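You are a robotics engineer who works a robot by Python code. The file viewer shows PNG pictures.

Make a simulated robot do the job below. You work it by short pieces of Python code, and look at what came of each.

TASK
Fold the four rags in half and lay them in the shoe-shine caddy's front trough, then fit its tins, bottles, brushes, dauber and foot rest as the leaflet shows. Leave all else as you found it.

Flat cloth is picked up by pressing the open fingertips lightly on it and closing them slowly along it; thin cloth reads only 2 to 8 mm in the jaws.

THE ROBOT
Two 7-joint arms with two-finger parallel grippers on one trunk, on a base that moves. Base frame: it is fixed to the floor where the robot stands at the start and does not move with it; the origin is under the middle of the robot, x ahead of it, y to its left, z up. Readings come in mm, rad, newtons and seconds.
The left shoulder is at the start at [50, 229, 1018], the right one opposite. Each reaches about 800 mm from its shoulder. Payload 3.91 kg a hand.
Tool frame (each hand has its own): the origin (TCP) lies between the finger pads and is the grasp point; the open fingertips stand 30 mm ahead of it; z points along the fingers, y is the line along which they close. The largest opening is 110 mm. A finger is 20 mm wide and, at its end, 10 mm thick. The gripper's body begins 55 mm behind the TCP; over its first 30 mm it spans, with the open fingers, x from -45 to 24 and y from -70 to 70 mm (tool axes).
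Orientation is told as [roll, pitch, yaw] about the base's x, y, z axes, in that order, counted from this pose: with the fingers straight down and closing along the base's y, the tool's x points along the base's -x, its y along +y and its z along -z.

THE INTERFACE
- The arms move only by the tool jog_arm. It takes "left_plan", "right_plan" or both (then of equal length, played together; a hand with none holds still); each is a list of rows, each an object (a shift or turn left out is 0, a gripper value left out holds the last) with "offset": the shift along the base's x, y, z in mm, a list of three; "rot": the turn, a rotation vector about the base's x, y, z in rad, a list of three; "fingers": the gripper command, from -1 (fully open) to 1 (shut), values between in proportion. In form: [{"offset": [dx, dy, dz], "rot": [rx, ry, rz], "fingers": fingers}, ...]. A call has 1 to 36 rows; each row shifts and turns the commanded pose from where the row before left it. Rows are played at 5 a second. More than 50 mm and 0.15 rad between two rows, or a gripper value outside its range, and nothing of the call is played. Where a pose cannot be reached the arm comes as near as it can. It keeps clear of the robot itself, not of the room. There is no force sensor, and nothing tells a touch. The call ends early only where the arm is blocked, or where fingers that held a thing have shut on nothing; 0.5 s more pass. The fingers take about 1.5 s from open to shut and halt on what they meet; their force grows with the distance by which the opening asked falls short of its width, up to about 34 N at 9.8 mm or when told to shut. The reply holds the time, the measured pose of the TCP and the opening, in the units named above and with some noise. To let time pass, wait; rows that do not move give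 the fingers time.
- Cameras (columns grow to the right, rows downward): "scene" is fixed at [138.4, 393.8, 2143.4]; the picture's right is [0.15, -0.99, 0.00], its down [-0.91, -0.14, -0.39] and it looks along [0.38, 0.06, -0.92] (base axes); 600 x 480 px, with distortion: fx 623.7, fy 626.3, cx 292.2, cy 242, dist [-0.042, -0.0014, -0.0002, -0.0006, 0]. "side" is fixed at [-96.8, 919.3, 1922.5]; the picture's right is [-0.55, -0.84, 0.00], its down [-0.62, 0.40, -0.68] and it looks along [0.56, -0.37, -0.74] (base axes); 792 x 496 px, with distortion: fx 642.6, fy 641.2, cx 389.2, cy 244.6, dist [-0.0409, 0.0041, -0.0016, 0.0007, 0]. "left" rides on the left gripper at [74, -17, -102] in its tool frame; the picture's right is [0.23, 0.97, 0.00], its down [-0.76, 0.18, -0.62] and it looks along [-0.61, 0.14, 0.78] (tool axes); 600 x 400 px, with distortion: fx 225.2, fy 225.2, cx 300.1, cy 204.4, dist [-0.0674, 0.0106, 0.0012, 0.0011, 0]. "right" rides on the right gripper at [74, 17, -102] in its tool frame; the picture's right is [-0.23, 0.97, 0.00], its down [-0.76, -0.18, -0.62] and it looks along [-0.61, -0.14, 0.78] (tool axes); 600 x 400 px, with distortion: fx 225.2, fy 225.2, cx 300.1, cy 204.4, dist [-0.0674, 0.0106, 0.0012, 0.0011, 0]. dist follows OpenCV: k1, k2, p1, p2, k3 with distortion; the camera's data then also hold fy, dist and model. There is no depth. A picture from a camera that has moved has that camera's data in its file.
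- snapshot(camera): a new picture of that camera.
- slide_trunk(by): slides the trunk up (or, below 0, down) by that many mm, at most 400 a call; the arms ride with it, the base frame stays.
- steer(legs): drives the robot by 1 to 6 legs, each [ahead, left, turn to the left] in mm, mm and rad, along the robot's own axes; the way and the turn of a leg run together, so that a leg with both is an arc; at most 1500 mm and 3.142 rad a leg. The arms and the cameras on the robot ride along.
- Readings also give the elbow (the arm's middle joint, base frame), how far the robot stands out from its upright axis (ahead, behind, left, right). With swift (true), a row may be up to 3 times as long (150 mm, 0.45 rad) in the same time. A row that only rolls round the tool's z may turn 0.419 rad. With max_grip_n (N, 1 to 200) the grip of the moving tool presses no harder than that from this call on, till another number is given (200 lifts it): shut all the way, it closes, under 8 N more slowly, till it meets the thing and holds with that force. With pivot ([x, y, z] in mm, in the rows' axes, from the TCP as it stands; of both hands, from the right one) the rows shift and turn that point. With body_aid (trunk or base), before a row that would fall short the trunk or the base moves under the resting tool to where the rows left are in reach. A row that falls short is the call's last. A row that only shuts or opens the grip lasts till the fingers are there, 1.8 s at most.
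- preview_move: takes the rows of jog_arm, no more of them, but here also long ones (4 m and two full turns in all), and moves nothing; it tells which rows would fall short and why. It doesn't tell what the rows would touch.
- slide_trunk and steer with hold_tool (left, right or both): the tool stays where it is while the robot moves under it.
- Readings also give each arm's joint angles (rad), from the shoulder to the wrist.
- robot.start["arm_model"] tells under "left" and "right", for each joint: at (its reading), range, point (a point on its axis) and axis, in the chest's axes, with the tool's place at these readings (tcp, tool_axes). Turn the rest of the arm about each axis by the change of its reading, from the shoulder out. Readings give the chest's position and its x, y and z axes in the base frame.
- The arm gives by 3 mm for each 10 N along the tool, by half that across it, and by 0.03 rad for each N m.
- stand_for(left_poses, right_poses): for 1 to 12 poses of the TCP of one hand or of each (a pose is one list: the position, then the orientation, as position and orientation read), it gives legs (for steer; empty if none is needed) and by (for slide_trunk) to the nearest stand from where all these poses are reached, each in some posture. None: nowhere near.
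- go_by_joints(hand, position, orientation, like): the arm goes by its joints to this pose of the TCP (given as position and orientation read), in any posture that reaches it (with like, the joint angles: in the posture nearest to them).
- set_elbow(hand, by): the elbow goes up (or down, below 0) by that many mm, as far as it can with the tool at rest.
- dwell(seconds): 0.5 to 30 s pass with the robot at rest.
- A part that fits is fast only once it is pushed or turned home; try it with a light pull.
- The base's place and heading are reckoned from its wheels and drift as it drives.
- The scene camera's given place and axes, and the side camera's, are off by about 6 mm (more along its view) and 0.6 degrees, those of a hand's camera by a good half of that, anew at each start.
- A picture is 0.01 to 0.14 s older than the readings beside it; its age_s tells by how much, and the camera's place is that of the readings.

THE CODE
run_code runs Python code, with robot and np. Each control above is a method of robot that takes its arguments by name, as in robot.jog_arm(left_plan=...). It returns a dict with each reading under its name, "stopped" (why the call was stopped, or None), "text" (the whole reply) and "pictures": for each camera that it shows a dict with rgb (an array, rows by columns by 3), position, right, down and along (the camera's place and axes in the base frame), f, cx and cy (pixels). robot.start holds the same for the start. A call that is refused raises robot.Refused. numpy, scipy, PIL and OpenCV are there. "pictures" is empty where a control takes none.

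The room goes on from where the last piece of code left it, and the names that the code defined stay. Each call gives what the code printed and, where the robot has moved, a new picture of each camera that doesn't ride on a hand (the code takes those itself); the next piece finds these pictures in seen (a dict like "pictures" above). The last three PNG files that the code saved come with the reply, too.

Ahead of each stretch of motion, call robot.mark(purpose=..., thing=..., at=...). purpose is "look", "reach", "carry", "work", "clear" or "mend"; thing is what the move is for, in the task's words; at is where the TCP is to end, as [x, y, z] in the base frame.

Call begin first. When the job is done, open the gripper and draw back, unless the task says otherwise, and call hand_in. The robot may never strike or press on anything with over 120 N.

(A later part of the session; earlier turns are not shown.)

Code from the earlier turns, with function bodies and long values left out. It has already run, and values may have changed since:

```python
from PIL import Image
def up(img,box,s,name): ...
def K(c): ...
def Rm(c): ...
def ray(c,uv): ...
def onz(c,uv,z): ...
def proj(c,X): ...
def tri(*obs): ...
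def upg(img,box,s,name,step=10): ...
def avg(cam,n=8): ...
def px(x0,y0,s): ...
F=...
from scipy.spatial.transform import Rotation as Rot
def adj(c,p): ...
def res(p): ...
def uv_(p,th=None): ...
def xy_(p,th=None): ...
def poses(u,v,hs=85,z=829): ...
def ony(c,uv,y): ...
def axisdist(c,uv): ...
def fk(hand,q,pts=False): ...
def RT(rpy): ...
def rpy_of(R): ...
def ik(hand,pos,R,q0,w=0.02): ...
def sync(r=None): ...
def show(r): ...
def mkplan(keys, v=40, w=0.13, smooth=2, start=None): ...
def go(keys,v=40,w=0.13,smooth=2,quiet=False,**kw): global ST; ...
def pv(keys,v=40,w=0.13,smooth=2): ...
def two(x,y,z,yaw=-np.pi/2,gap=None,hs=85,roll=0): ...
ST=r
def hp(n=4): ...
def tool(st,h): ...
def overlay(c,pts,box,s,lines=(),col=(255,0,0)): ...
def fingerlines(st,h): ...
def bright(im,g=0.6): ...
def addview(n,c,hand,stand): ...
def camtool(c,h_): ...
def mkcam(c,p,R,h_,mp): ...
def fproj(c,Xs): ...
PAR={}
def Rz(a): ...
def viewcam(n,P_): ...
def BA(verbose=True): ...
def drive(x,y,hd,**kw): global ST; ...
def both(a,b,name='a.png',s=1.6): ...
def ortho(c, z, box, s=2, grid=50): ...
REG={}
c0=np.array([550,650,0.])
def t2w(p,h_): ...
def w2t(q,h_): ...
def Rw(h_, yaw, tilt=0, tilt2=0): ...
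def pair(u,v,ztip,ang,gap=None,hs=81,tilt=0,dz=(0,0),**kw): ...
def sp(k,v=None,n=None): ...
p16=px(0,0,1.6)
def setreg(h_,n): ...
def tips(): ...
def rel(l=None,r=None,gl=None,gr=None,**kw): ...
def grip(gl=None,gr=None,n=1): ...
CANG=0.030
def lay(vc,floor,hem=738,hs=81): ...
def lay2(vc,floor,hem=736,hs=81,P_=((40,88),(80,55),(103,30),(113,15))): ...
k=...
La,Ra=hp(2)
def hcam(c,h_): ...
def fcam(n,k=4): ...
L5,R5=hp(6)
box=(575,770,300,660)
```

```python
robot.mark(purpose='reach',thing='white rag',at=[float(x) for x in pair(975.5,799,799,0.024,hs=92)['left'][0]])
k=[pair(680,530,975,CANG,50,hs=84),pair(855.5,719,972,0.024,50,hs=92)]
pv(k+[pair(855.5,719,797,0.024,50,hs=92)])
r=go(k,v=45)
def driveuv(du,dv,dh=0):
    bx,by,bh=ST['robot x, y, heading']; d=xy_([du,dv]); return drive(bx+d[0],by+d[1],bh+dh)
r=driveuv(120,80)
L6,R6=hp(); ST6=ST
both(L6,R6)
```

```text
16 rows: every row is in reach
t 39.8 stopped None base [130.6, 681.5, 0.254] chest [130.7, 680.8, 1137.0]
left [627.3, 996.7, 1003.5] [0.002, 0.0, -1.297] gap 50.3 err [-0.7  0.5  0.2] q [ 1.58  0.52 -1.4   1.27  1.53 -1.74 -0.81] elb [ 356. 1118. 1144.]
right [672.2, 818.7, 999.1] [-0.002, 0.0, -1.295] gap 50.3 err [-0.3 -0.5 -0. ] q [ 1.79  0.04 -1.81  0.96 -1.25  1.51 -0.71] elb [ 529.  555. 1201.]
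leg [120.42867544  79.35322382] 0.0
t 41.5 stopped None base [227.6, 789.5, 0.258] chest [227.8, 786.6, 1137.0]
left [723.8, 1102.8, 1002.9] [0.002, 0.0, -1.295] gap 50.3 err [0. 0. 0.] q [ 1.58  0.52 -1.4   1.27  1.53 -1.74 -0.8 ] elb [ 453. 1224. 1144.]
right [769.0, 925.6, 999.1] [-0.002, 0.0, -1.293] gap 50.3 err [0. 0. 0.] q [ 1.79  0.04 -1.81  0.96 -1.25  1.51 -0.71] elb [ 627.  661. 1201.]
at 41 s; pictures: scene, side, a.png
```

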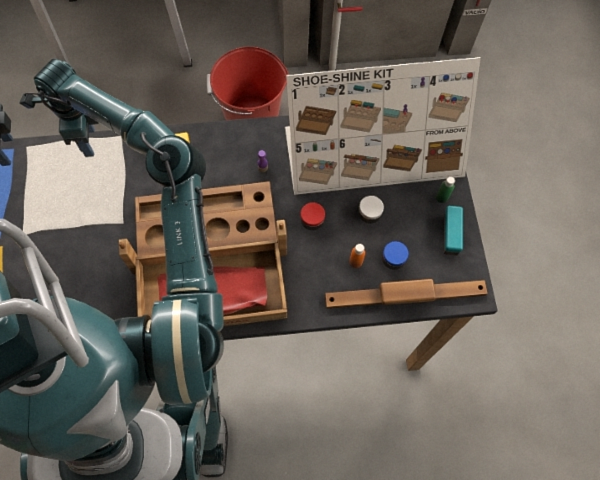

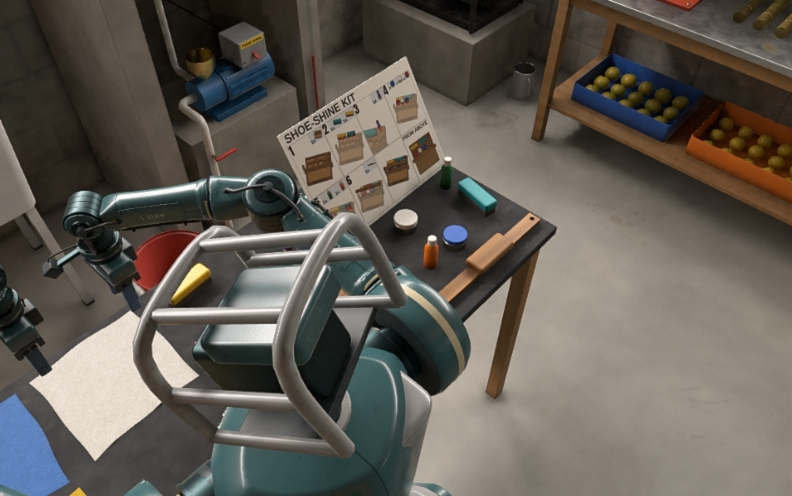

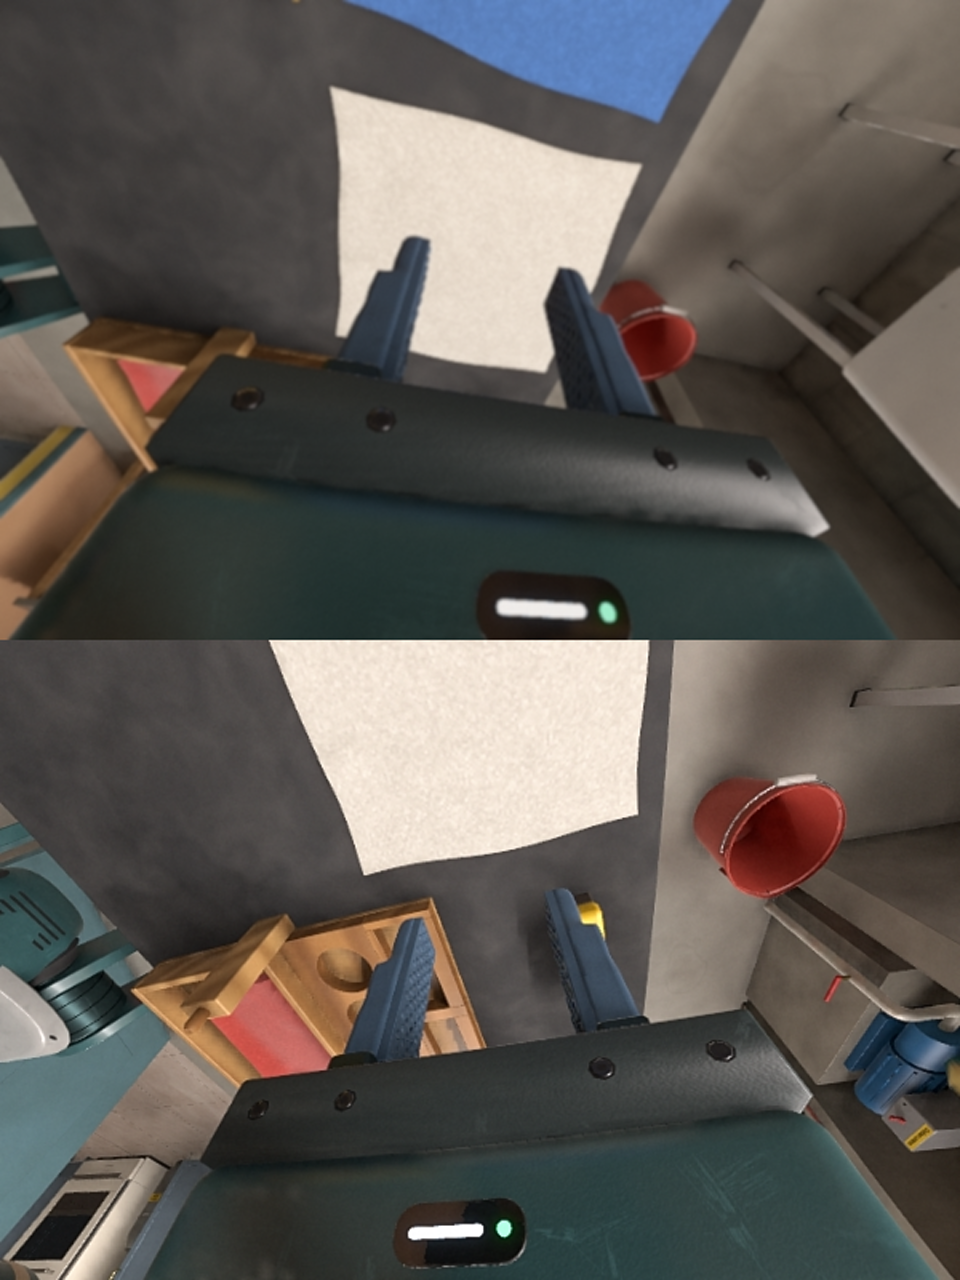

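```python
def obs(n,c,hand,stand,d,f=p16):
    addview(n,c,hand,stand)
    for k,q in d.items(): F.setdefault(k,{})[n]=f(*q)
obs('L6',L6,'left',2,dict(w_nl=(331,86),w_fl=(642,164),w_fr=(546,373),w_nr=(336,335),b_fr=(658,123),cad_fl=(65,346)))
obs('R6',R6,'right',2,dict(w_nr=(364,235),w_fr=(638,174),cad_fl=(134,350),h_t1=(344,331)))
BA()
setreg('left','L6');setreg('right','R6');tips()
for k in ['w_nl','w_fl','w_fr','w_nr','r_nl','r_nr']: print(k,np.round(uv_(PAR['X'+k]),1))
k=[pair(975.5,799,850,0.024,50,hs=92),sp(pair(975.5,799,803,0.024,50,hs=92),22)]
pv(k)
```

```text
cost 80.88644362032895
camS [-2.7 -4.5  3.8] [-0.005   0.0119 -0.0006]
camD [ 4.1 -5.5 -4.2] [0.0007 0.0088 0.0016]
mleft [-1.9 -3.   2.6] [ 0.0064 -0.0014  0.003 ]
mright [ 6.3 -0.4 -0.9] [ 0.0033 -0.0027 -0.0005]
armleft [-1.8  0.  -2.2] [-0.0017  0.0053 -0.0003]
armright [1.5 1.5 2.3] [-0.0014 -0.0016 -0.0036]
eL [ 0.7 -0.7  0.1] [-0.0019 -0.0008 -0.0001]
eR [-0.7  0.3  0.2] [-0.0001 -0.001   0.0023]
eL1 [-0.1  0.5  0.3] [ 0.0006  0.0018 -0.0016]
eR1 [ 0.1  0.5 -0.1] [ 0.0008 -0.0001  0.0001]
eL2 [-0.3  0.2 -1.2] [ 0.0014  0.0005 -0.004 ]
st1 [ 0.791 -0.093 -0.001] []
eR2 [-1.2  0.3  0.1] [-0.0001  0.0021 -0.0008]
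eL3 [-0.8  0.3 -0.5] [-0.0005  0.0007 -0.0008]
eR3 [ 0.7  0.5 -0.5] [ 0.0005 -0.0015 -0.0005]
eL4 [-0.2 -0.   0.9] [-0.0009  0.001   0.0082]
eR4 [ 2.1 -1.5  0.7] [-0.0008 -0.002  -0.0023]
eL6 [ 0.1 -0.3 -0.5] [ 0.0005 -0.0007  0.0008]
st2 [-1.597  0.719 -0.007] []
eR6 [-0.1  0.3  0.5] [-0.001   0.0017 -0.0008]
pad [9.4 0.9] []
scr [ 22.5 -63.9  25.4] [46.3875]
big []
left tip [972.6 890.1 970.3]
right tip [975.  708.5 971.9]
w_nl [847.6 917.4 799. ]
w_fl [1089.4  922.7  798.9]
w_fr [1096.9  683.   799.3]
w_nr [854.7 678.  799. ]
r_nl [591.5 930.8 799.1]
r_nr [573.  691.4 799.4]
9 rows: every row is in reach
at 41 s; pictures: scene, side
```

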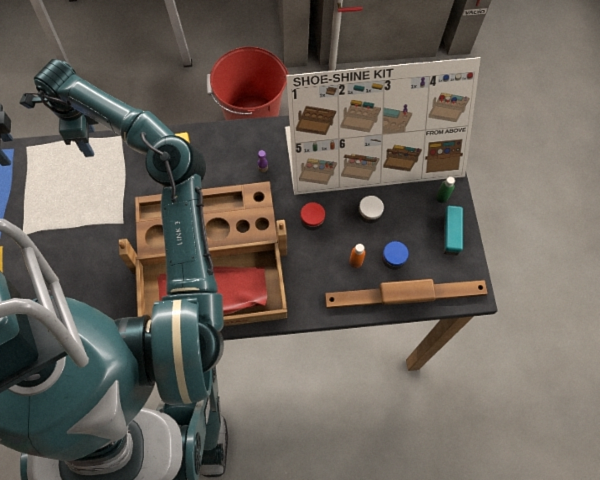

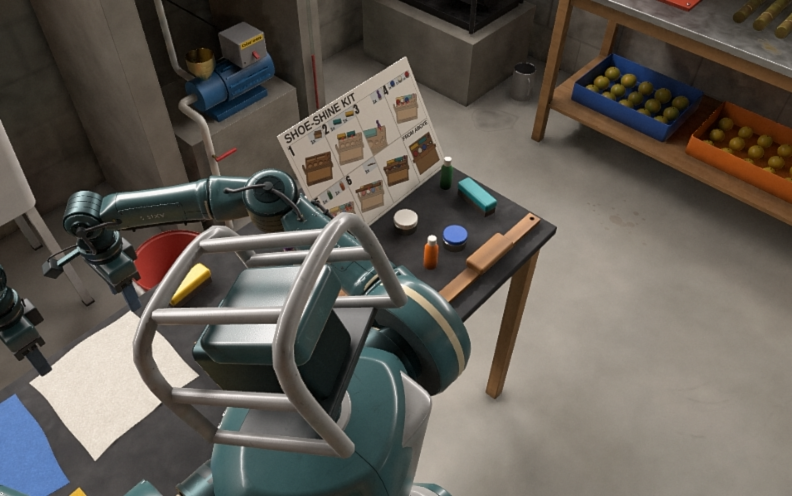

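```python
k=[pair(974,797.7,845,0.024,50,hs=92),sp(pair(974,797.7,808,0.024,50,hs=92),20),sp(pair(974,797.7,797.3,0.024,50,hs=92),5)]
r=go(k); tips()
La,Ra=hp(2); both(La,Ra)
```

```text
t 43.9 stopped None base [227.9, 789.9, 0.258] chest [227.2, 786.4, 1137.5]
left [723.3, 1102.5, 833.1] [0.007, 0.002, -1.295] gap 50.3 err [0.1 0.3 3.2] q [ 1.31  0.5  -1.5   1.22  1.37 -1.44 -0.83] elb [ 448. 1217. 1065.]
right [770.8, 923.4, 827.5] [0.003, 0.002, -1.291] gap 50.3 err [-0.   0.2  3. ] q [ 1.5  -0.   -1.92  0.87 -1.4   1.25 -0.73] elb [ 628.  675. 1107.]
left tip [972.2 890.  800.5]
right tip [976.3 705.9 800.3]
at 44 s; pictures: scene, side, a.png
```

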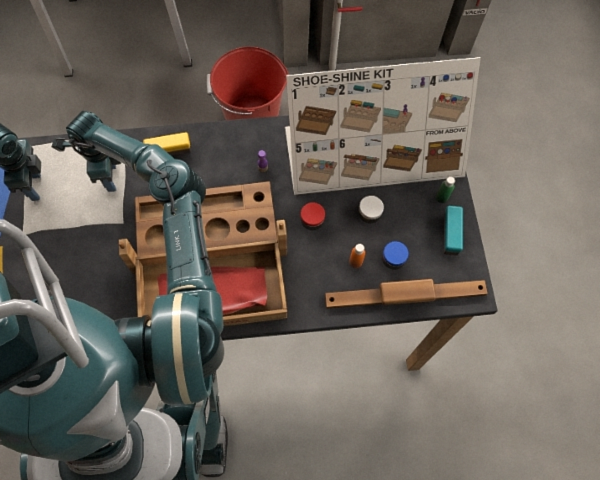

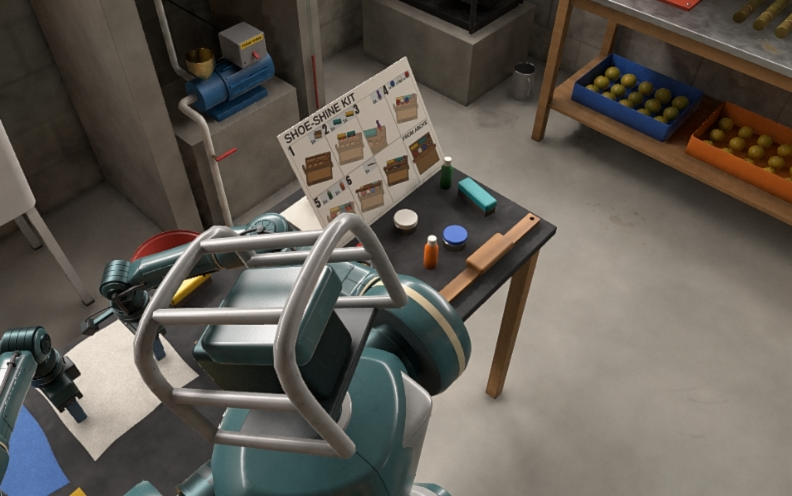

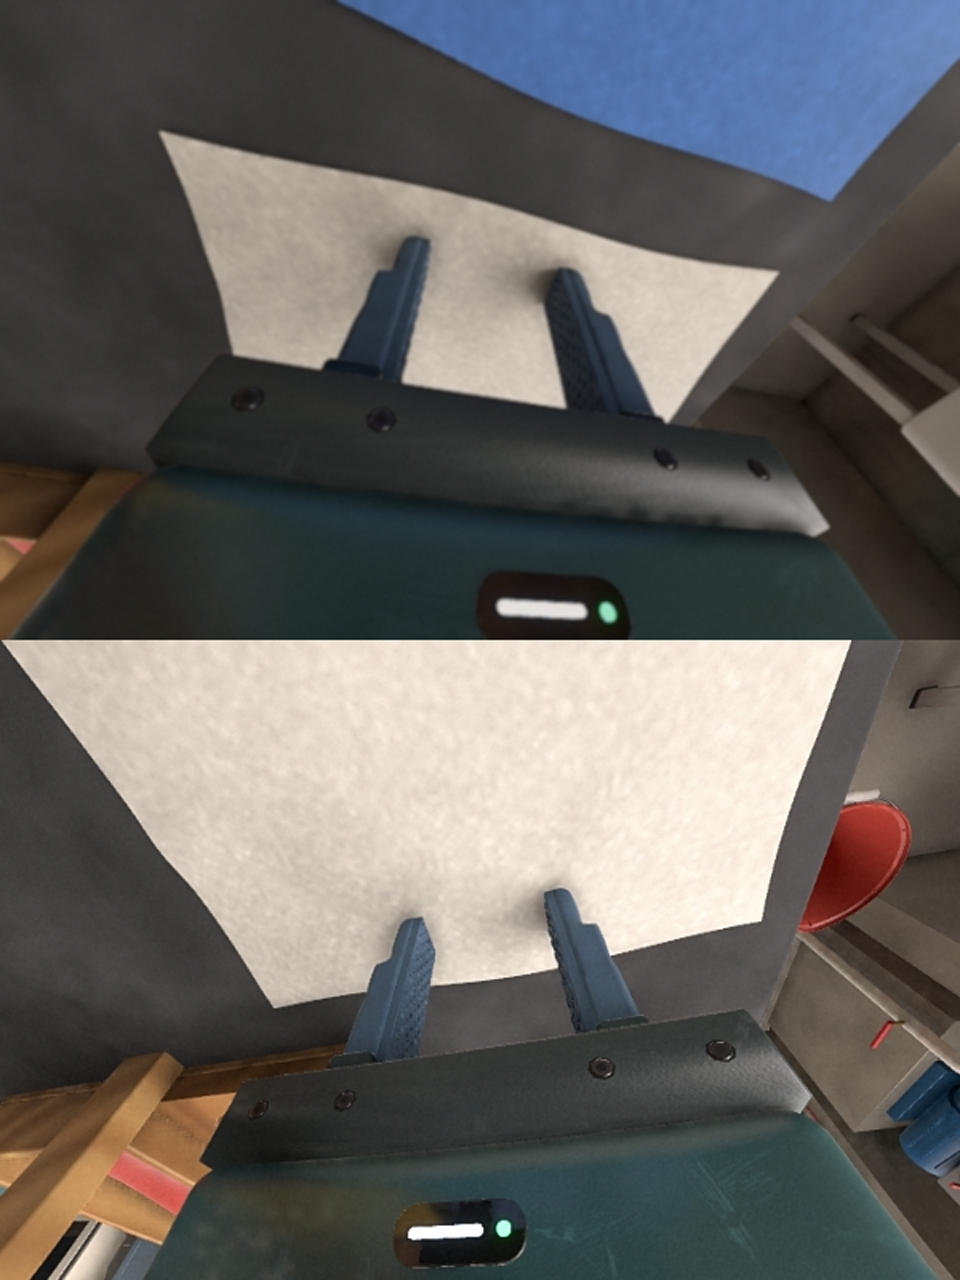

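```python
robot.mark(purpose='work',thing='white rag (pinch the midline and lift to fold it in half)',at=[float(x) for x in pair(965,797.7,985,0.024,hs=92)['left'][0]])
r=go([grip(14,14,6),grip(7,7),grip(0,0)],smooth=0)
La,Ra=hp(2); both(La,Ra,'b.png',1.3)
if min(r['left_finger_gap'],r['right_finger_gap'])>1.2:
    k=[sp(pair(974,797.7,830,0.024,hs=92),15),sp(pair(972,797.7,920,0.024,hs=92),30),sp(pair(955,795,985,0.024,hs=92),30)]
    r=go(k)
    La,Ra=hp(2); both(La,Ra,'a.png',1.3)
```

```text
t 52.1 stopped None base [228.0, 789.9, 0.258] chest [227.4, 786.4, 1137.3]
left [723.8, 1100.1, 833.3] [0.007, -0.002, -1.295] gap 2.0 err [ 0.6 -2.1  3.4] q [ 1.31  0.5  -1.5   1.22  1.37 -1.44 -0.83] elb [ 449. 1216. 1065.]
right [770.0, 924.7, 827.6] [0.005, 0.003, -1.293] gap 2.7 err [-0.8  1.5  3.1] q [ 1.5  -0.   -1.92  0.88 -1.4   1.25 -0.73] elb [ 628.  675. 1107.]
t 55.0 stopped None base [228.0, 789.9, 0.258] chest [228.0, 786.6, 1137.2]
left [705.8, 1093.4, 1017.6] [0.003, -0.004, -1.295] gap 2.0 err [ 0.3 -1.4 -0. ] q [ 1.59  0.56 -1.37  1.37  1.54 -1.78 -0.74] elb [ 446. 1233. 1146.]
right [752.1, 917.4, 1012.1] [0.003, 0.005, -1.295] gap 2.3 err [-1.   1.6 -0.1] q [ 1.83  0.1  -1.8   1.1  -1.24  1.5  -0.63] elb [ 629.  642. 1213.]
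at 56 s; pictures: scene, side, b.png, a.png
```

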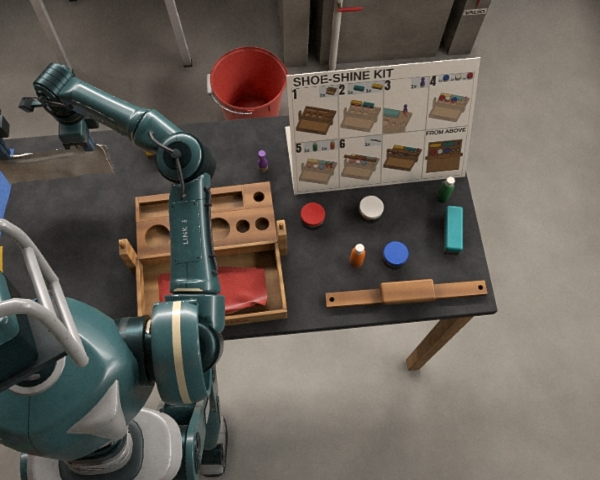

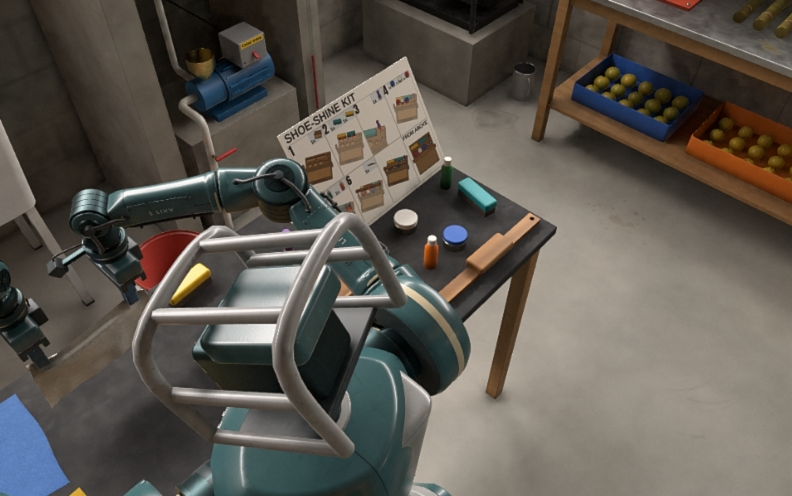

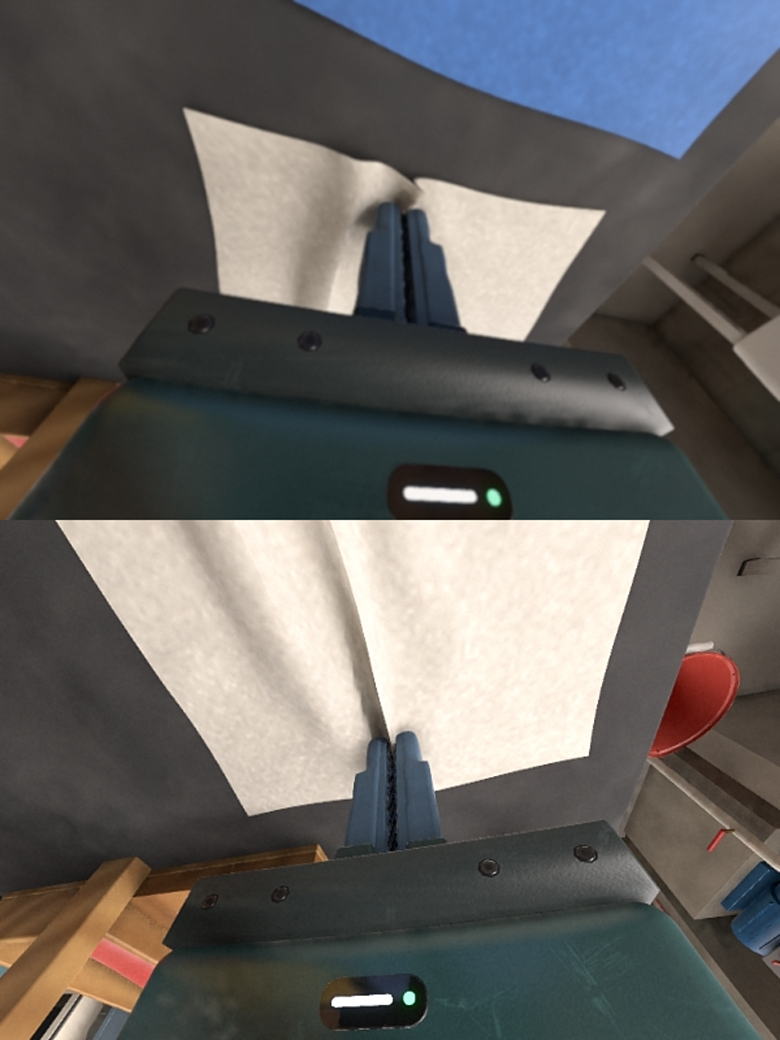

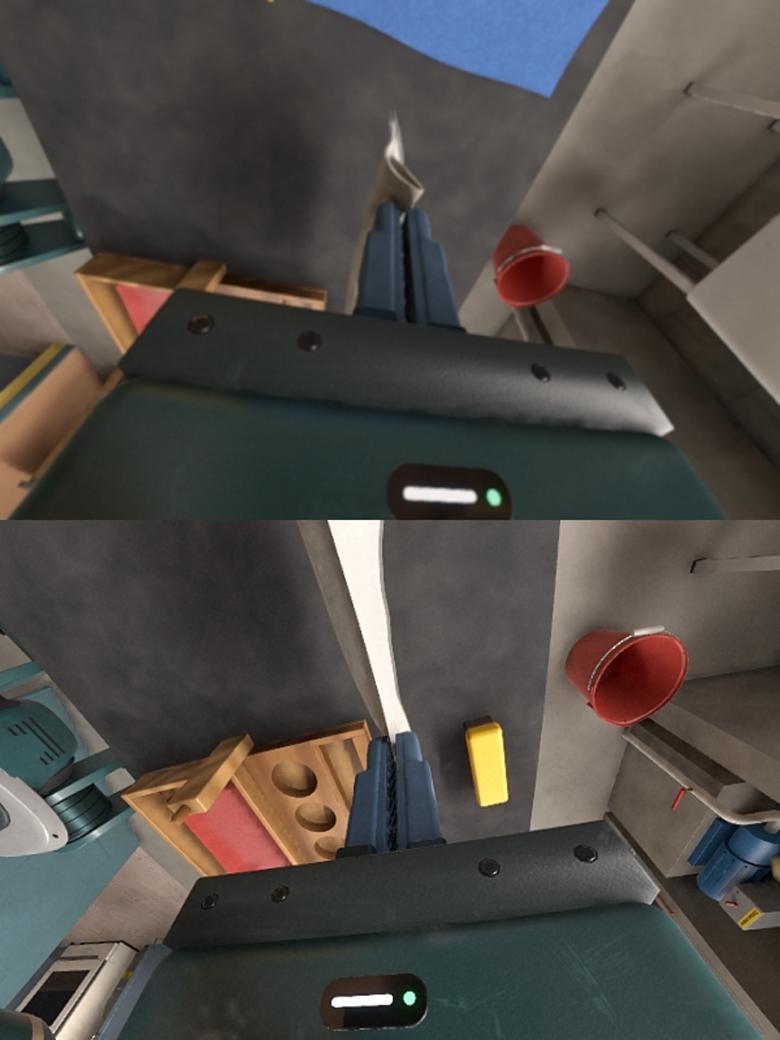

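```python
robot.mark(purpose='carry',thing='white rag to the front trough',at=[float(x) for x in pair(625,477,826,CANG,hs=90)['left'][0]])
r=driveuv(-120,-80)
k=[pair(825,520,985,CANG,hs=90),sp(pair(790,478,980,CANG,hs=90),35)]
pv(k); r=go(k)
L7,R7=hp(6); ST7=ST; both(L7,R7)
```

```text
leg [-120.74512406  -78.87087558] 0.0
t 58.0 stopped None base [131.2, 682.0, 0.263] chest [132.1, 679.0, 1137.1]
left [609.3, 986.3, 1017.8] [0.004, -0.004, -1.293] gap 2.0 err [0. 0. 0.] q [ 1.59  0.56 -1.37  1.37  1.54 -1.78 -0.74] elb [ 349. 1125. 1146.]
right [656.0, 810.8, 1012.2] [0.005, 0.005, -1.295] gap 2.3 err [0. 0. 0.] q [ 1.83  0.1  -1.8   1.1  -1.24  1.5  -0.63] elb [ 533.  535. 1213.]
9 rows: every row is in reach
t 60.6 stopped None base [130.9, 681.6, 0.263] chest [131.9, 678.7, 1136.9]
left [626.0, 742.8, 1013.1] [0.001, -0.003, -1.286] gap 2.0 err [ 0.  -1.5  0.5] q [ 1.6  -0.03 -1.38  1.14  1.52 -1.75 -0.38] elb [ 428.  963. 1149.]
right [672.3, 568.8, 1007.2] [0.003, 0.007, -1.285] gap 2.3 err [-1.2 -0.7 -0. ] q [ 1.92  0.81 -1.88  1.62 -1.33  1.51 -0.83] elb [ 501.  321. 1210.]
at 61 s; pictures: scene, side, a.png
```

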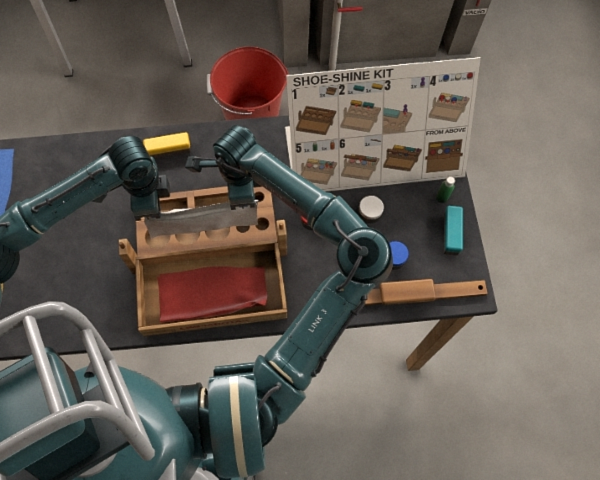

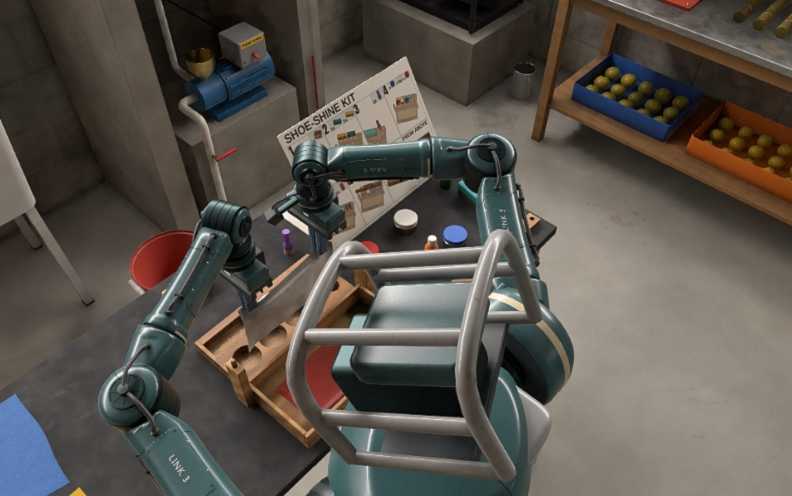

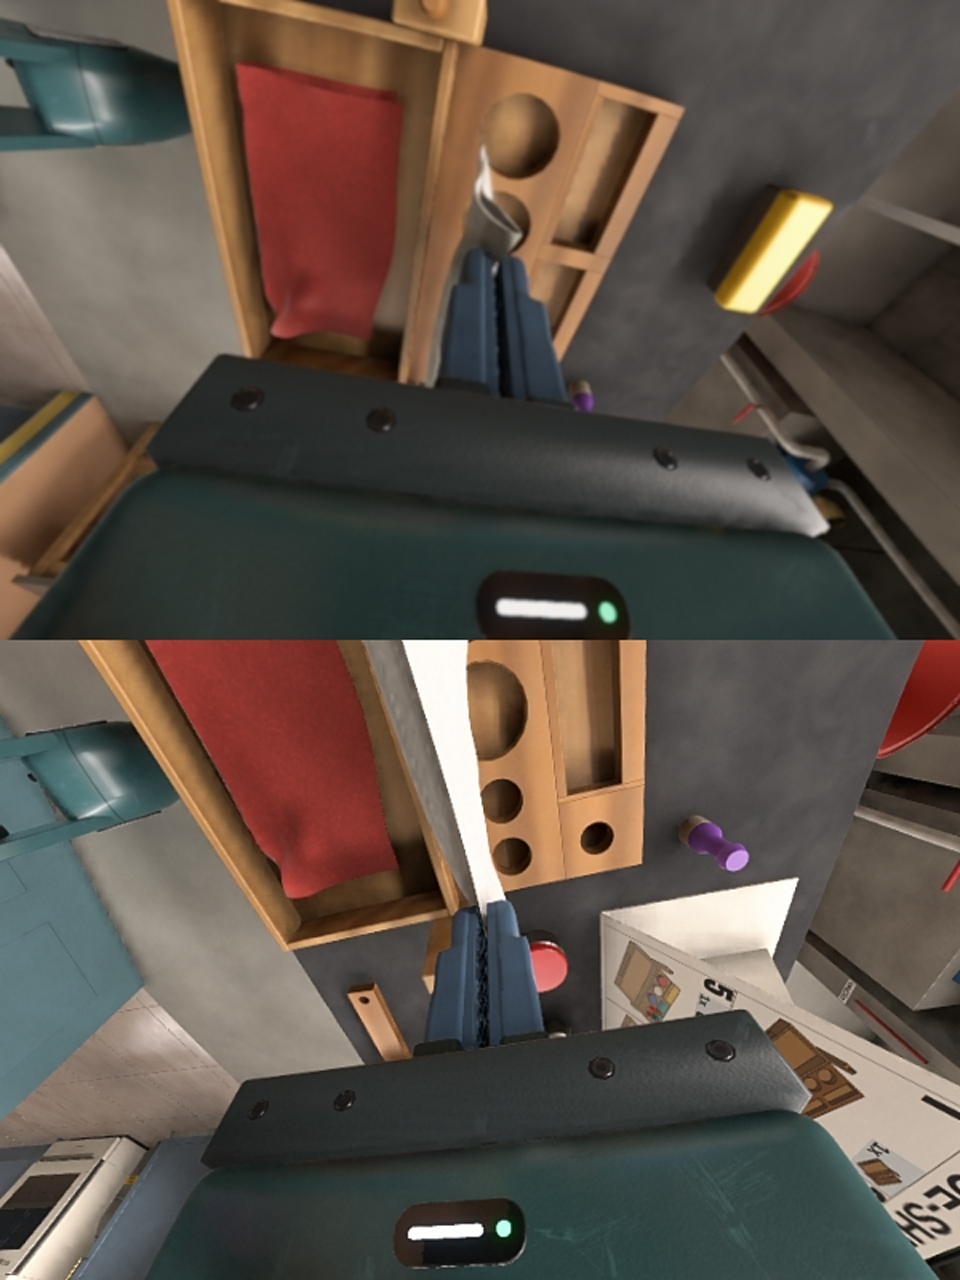

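```python
obs('L7',L7,'left',3,dict(h_t1=(521,135),cad_bl=(686,107)))
obs('R7',R7,'right',3,dict(h_daub=(597,198),h_b2=(512,215),cad_br=(642,223),cad_fr=(288,311),daub=(736,219),fr_hl=(364,359)))
BA(False)
def setstand(i):
    for h_ in REG: REG[h_]['s']=PAR['st%d'%i].copy()
setstand(3); tips(); print(PAR['st3'],PAR['eL7'][:3],PAR['eR7'][:3])
def cad():
    a,b=uv_(PAR['Xcad_fl']),uv_(PAR['Xcad_fr']); m=(a+b)/2; print('front outer mid',np.round(m,1)); return m
m=cad()
def lay3(floor,end,vc,hs):
    hem=end+113
    P_=((-7,135),(2,113),(40,88),(80,55),(103,30),(113,15))
    return [sp(pair(hem-d,vc+(hem-d-670)*-CANG,floor+h_,CANG,hs=hs),25 if i<2 else 18) for i,(d,h_) in enumerate(P_)]
k=lay3(811,m[0]+40,m[1]+2,90)
pv(k); r=go(k)
La,Ra=hp(2); both(La,Ra)
```

```text
left tip [788.6 564.7 980.5]
right tip [794.1 386.2 980. ]
[ 0.95734803 -1.00978362 -0.00083467] [-0.38667412  0.12130367  0.68147837] [ 0.38853157 -0.12320885  1.04340988]
front outer mid [587.5 473.9 845.1]
16 rows: every row is in reach
t 65.0 stopped None base [130.9, 681.6, 0.263] chest [131.9, 678.7, 1136.9]
left [467.4, 702.3, 859.2] [0.0, -0.009, -1.286] gap 2.0 err [ 0.7 -2.4  0.6] q [ 1.3   0.1  -1.6   1.79  1.3  -1.56  0.15] elb [ 409.  999. 1054.]
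right [511.7, 529.5, 853.2] [-0.002, 0.009, -1.288] gap 2.3 err [-1.5 -0.1 -0. ] q [ 1.71  1.09 -2.1   2.26 -1.78  1.22 -0.4 ] elb [ 459.  252. 1150.]
at 65 s; pictures: scene, side, a.png
```

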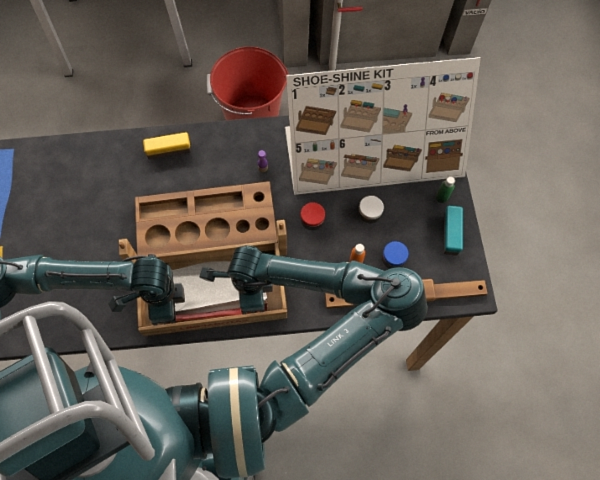

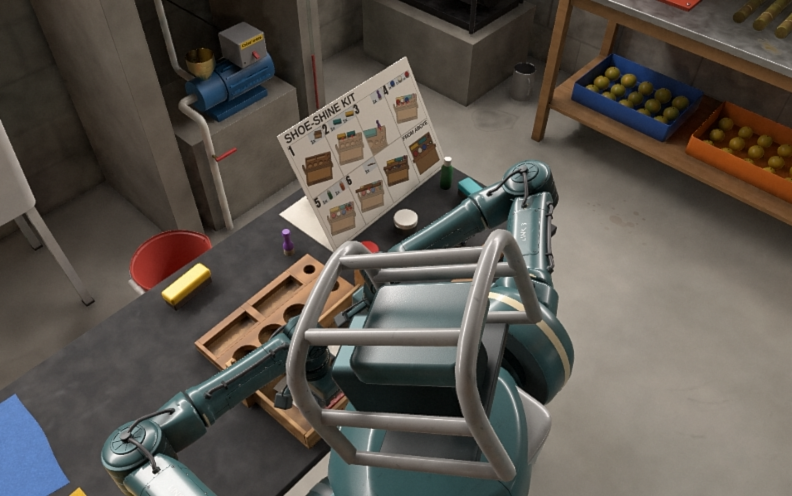

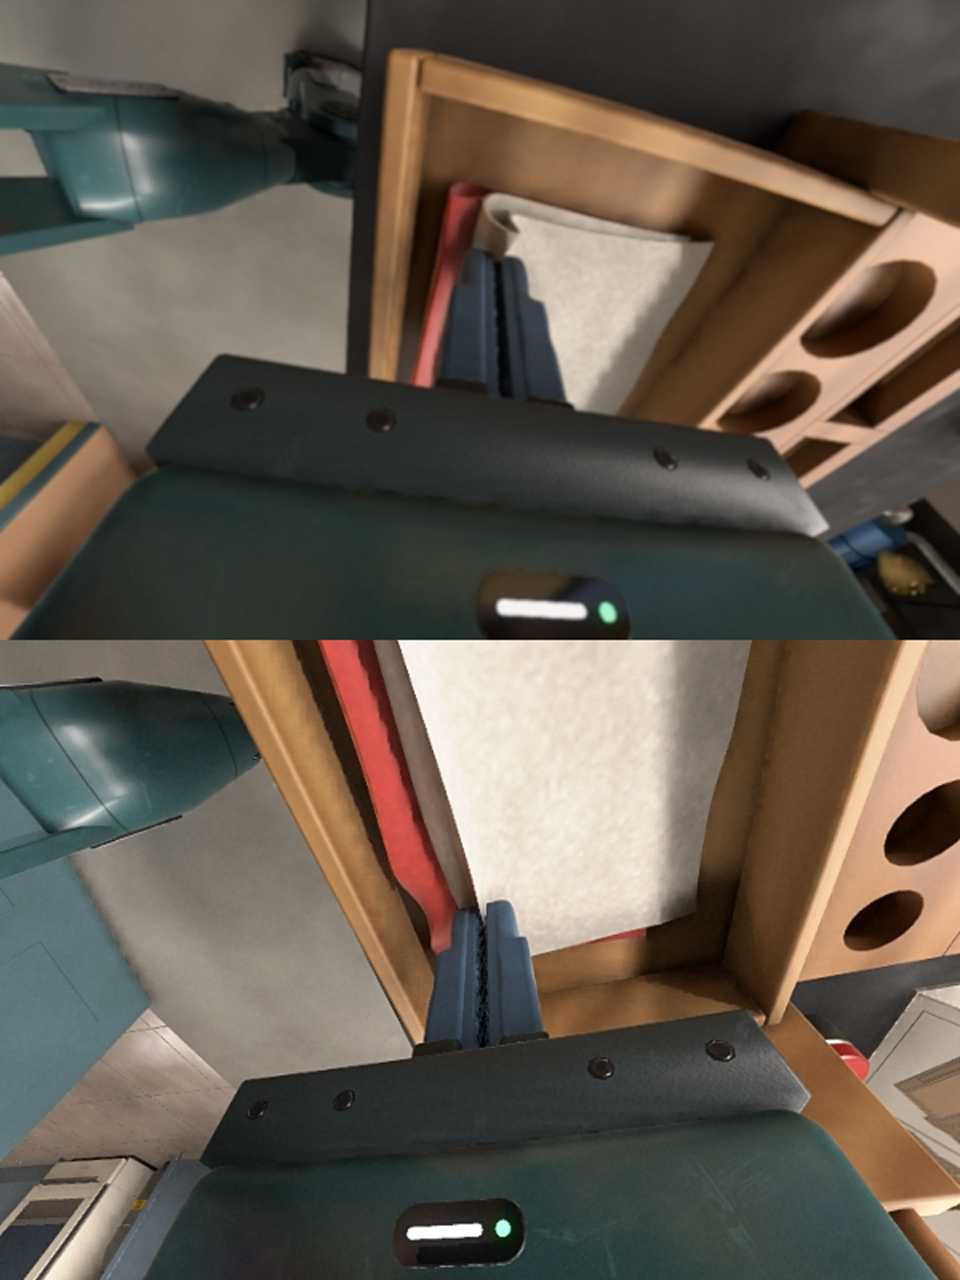

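```python
def release(end,vc,z,hs,top=930):
    vv=vc+(end-670)*-CANG
    return [sp(pair(end,vv,z,CANG,hs=hs),n=1),sp(pair(end-1,vv,z-1,CANG,18,hs=hs),n=3),sp(pair(end-1,vv,z+1,CANG,18,hs=hs),n=2),sp(pair(end,vv,z+38,CANG,20,hs=hs),20),pair(end+20,vv+8,top,CANG,50,hs=hs)]
robot.mark(purpose='clear',thing='white rag',at=[float(x) for x in pair(643,485,930,CANG,hs=90)['left'][0]])
r=go(release(m[0]+35,m[1]+2,825,90),smooth=1)
L8,R8=hp(4); both(L8,R8)
Image.fromarray(np.vstack([ortho(c,815,box,2.5) for c in (hcam(L8,'left'),hcam(R8,'right'),fcam('scene'))])).save('b.png')
```

```text
t 68.2 stopped None base [130.9, 681.6, 0.263] chest [131.9, 678.7, 1136.9]
left [479.4, 716.0, 962.5] [0.002, 0.002, -1.29] gap 50.3 err [ 0.2 -0.3 -0.1] q [ 1.48  0.11 -1.43  1.81  1.5  -1.72  0.14] elb [ 417. 1007. 1110.]
right [526.3, 540.8, 956.6] [0.0, 0.0, -1.29] gap 49.9 err [ 0.6 -0.4 -0.6] q [ 1.94  1.09 -1.95  2.26 -1.47  1.42 -0.46] elb [ 454.  252. 1188.]
at 68 s; pictures: scene, side, a.png, b.png
```

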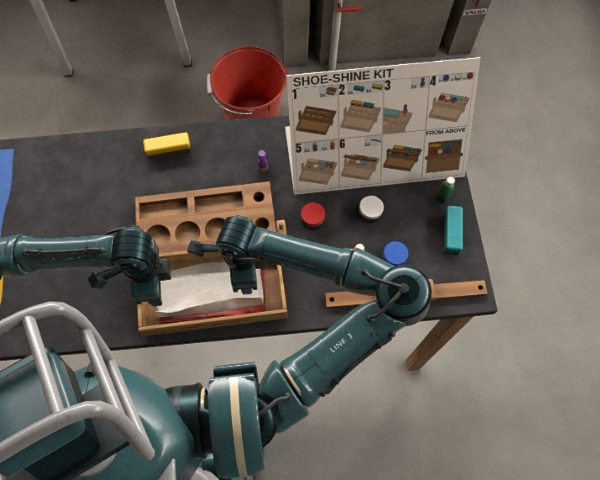

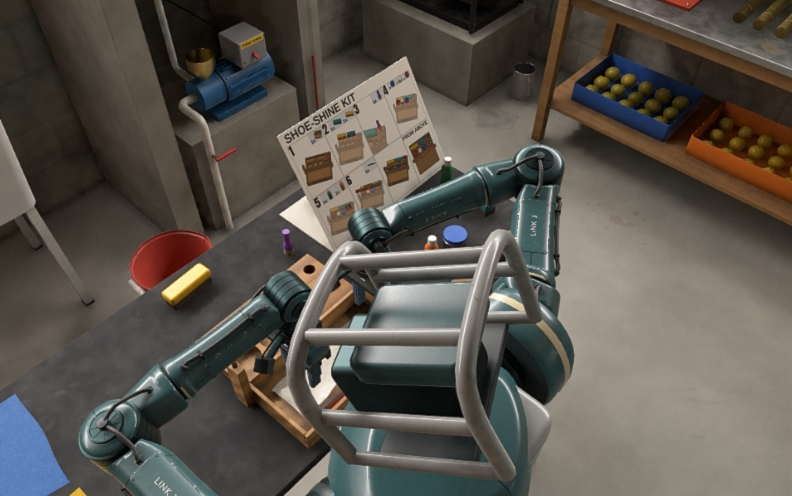

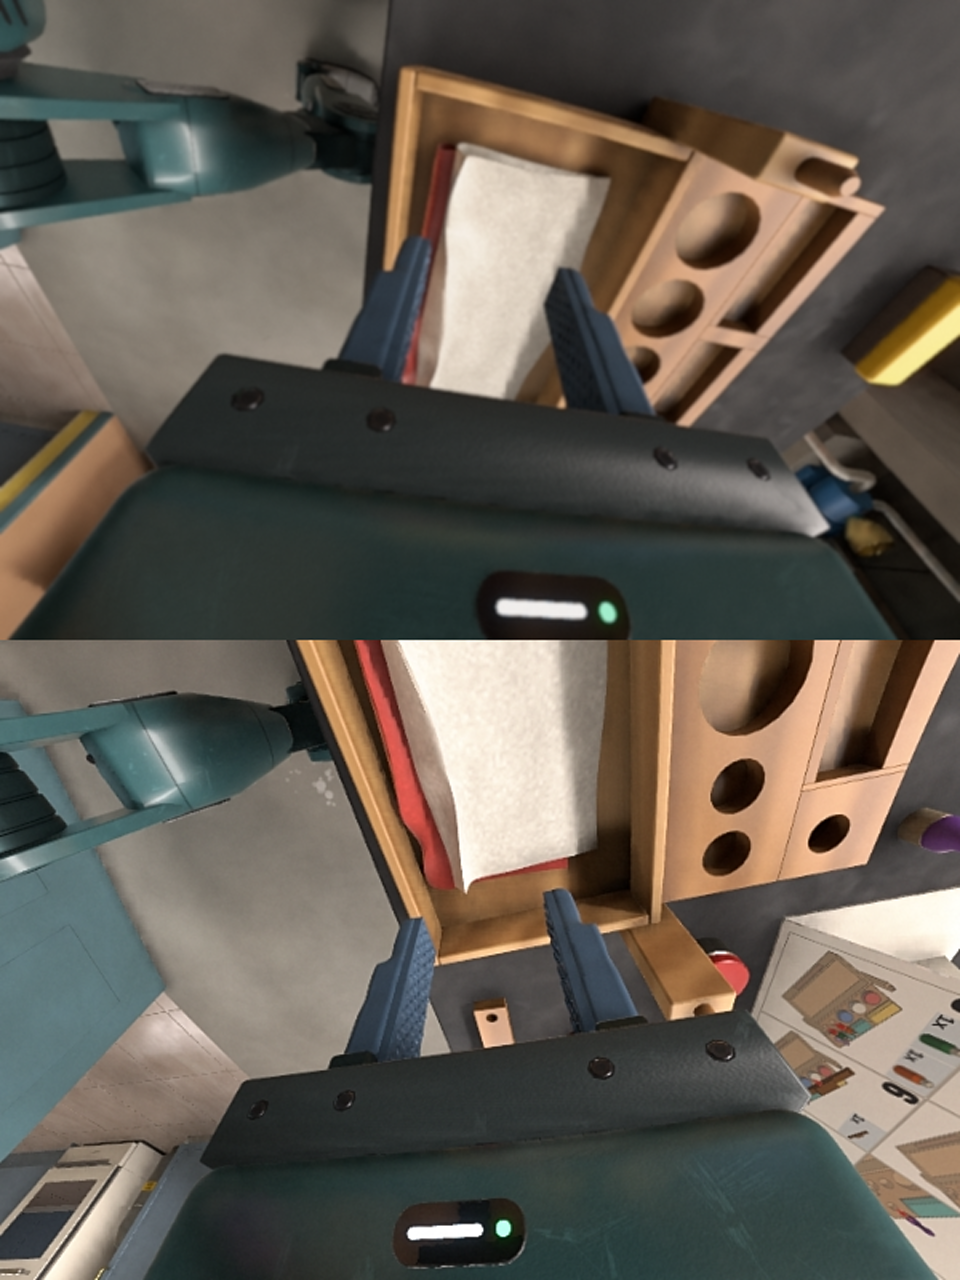

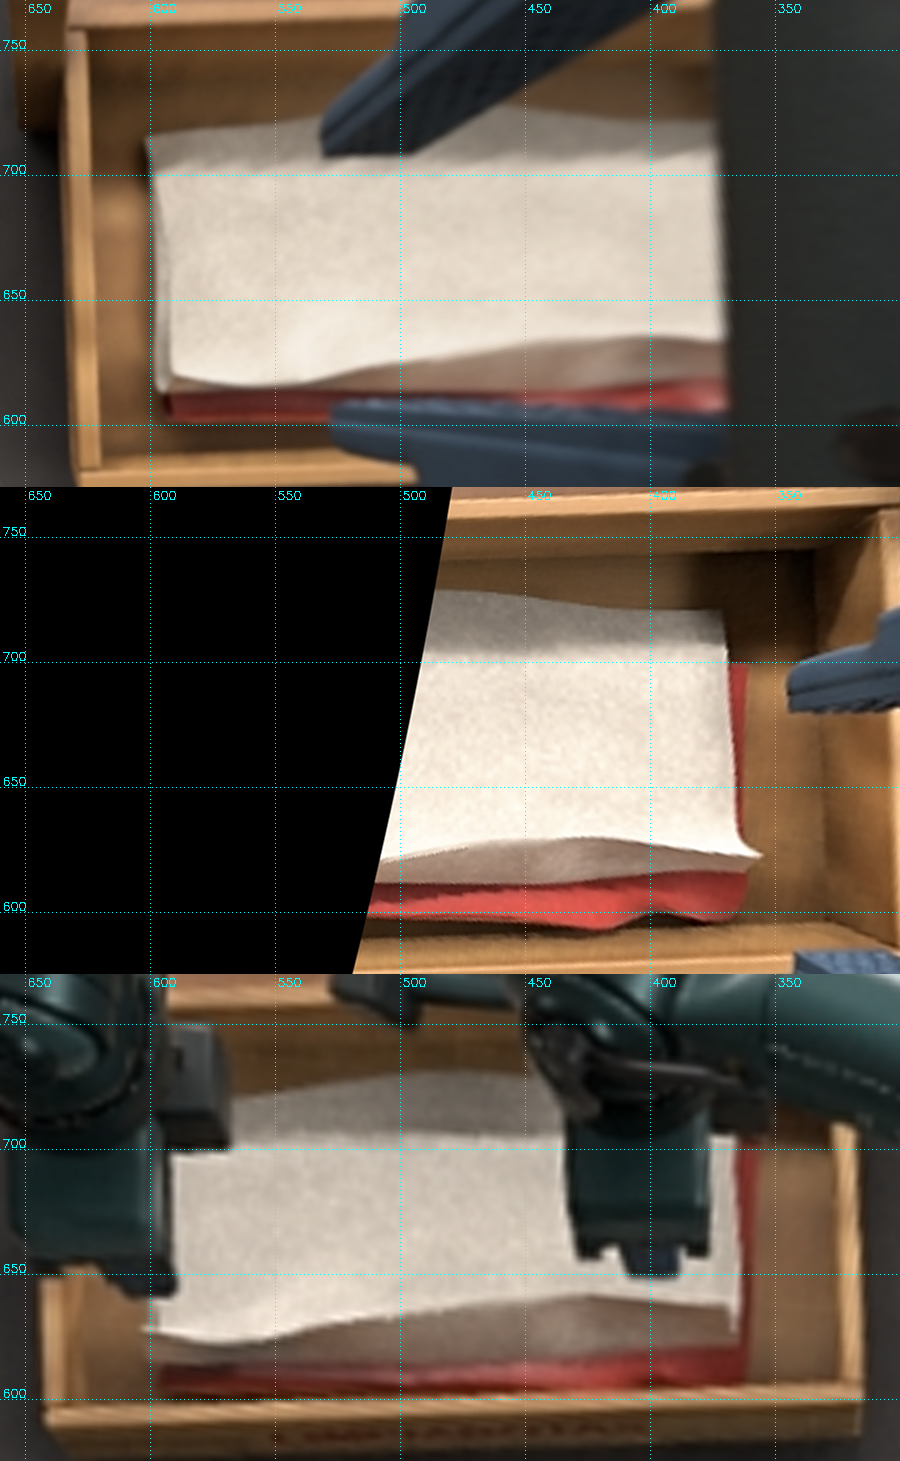

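```python
robot.mark(purpose='reach',thing='yellow rag',at=[float(x) for x in pair(708,1085,799,0,hs=90)['left'][0]])
k=[pair(660,540,975,CANG,50,hs=90),pair(706,825,972,0.0,50,hs=90)]
pv(k+[pair(706,825,797,0.0,50,hs=90)])
r=go(k,v=45)
r=driveuv(0,260)
L9,R9=hp(); ST9=ST
both(L9,R9)
```

```text
17 rows: every row is in reach
t 70.9 stopped None base [130.9, 681.6, 0.263] chest [131.9, 678.6, 1137.3]
left [459.5, 1061.9, 1004.7] [0.0, 0.002, -1.318] gap 50.3 err [-0.   0.1  0.1] q [ 1.53  1.1  -1.33  1.96  1.63 -1.77 -0.72] elb [ 206. 1212. 1135.]
right [500.4, 885.3, 999.1] [-0.002, -0.004, -1.321] gap 49.9 err [-0.4  0.  -0.1] q [ 1.87 -0.08 -1.76  1.39 -1.23  1.43 -0.15] elb [ 512.  588. 1225.]
leg [  3.7387176  259.97311782] 0.0
t 73.8 stopped None base [72.0, 928.6, 0.259] chest [69.4, 926.3, 1137.2]
left [396.8, 1309.4, 1005.2] [0.0, 0.002, -1.316] gap 50.3 err [0. 0. 0.] q [ 1.53  1.1  -1.33  1.96  1.63 -1.77 -0.71] elb [ 143. 1460. 1136.]
right [438.1, 1133.2, 999.1] [-0.001, -0.002, -1.319] gap 49.9 err [0. 0. 0.] q [ 1.87 -0.08 -1.76  1.39 -1.23  1.43 -0.15] elb [ 450.  836. 1225.]
at 74 s; pictures: scene, side, a.png
```

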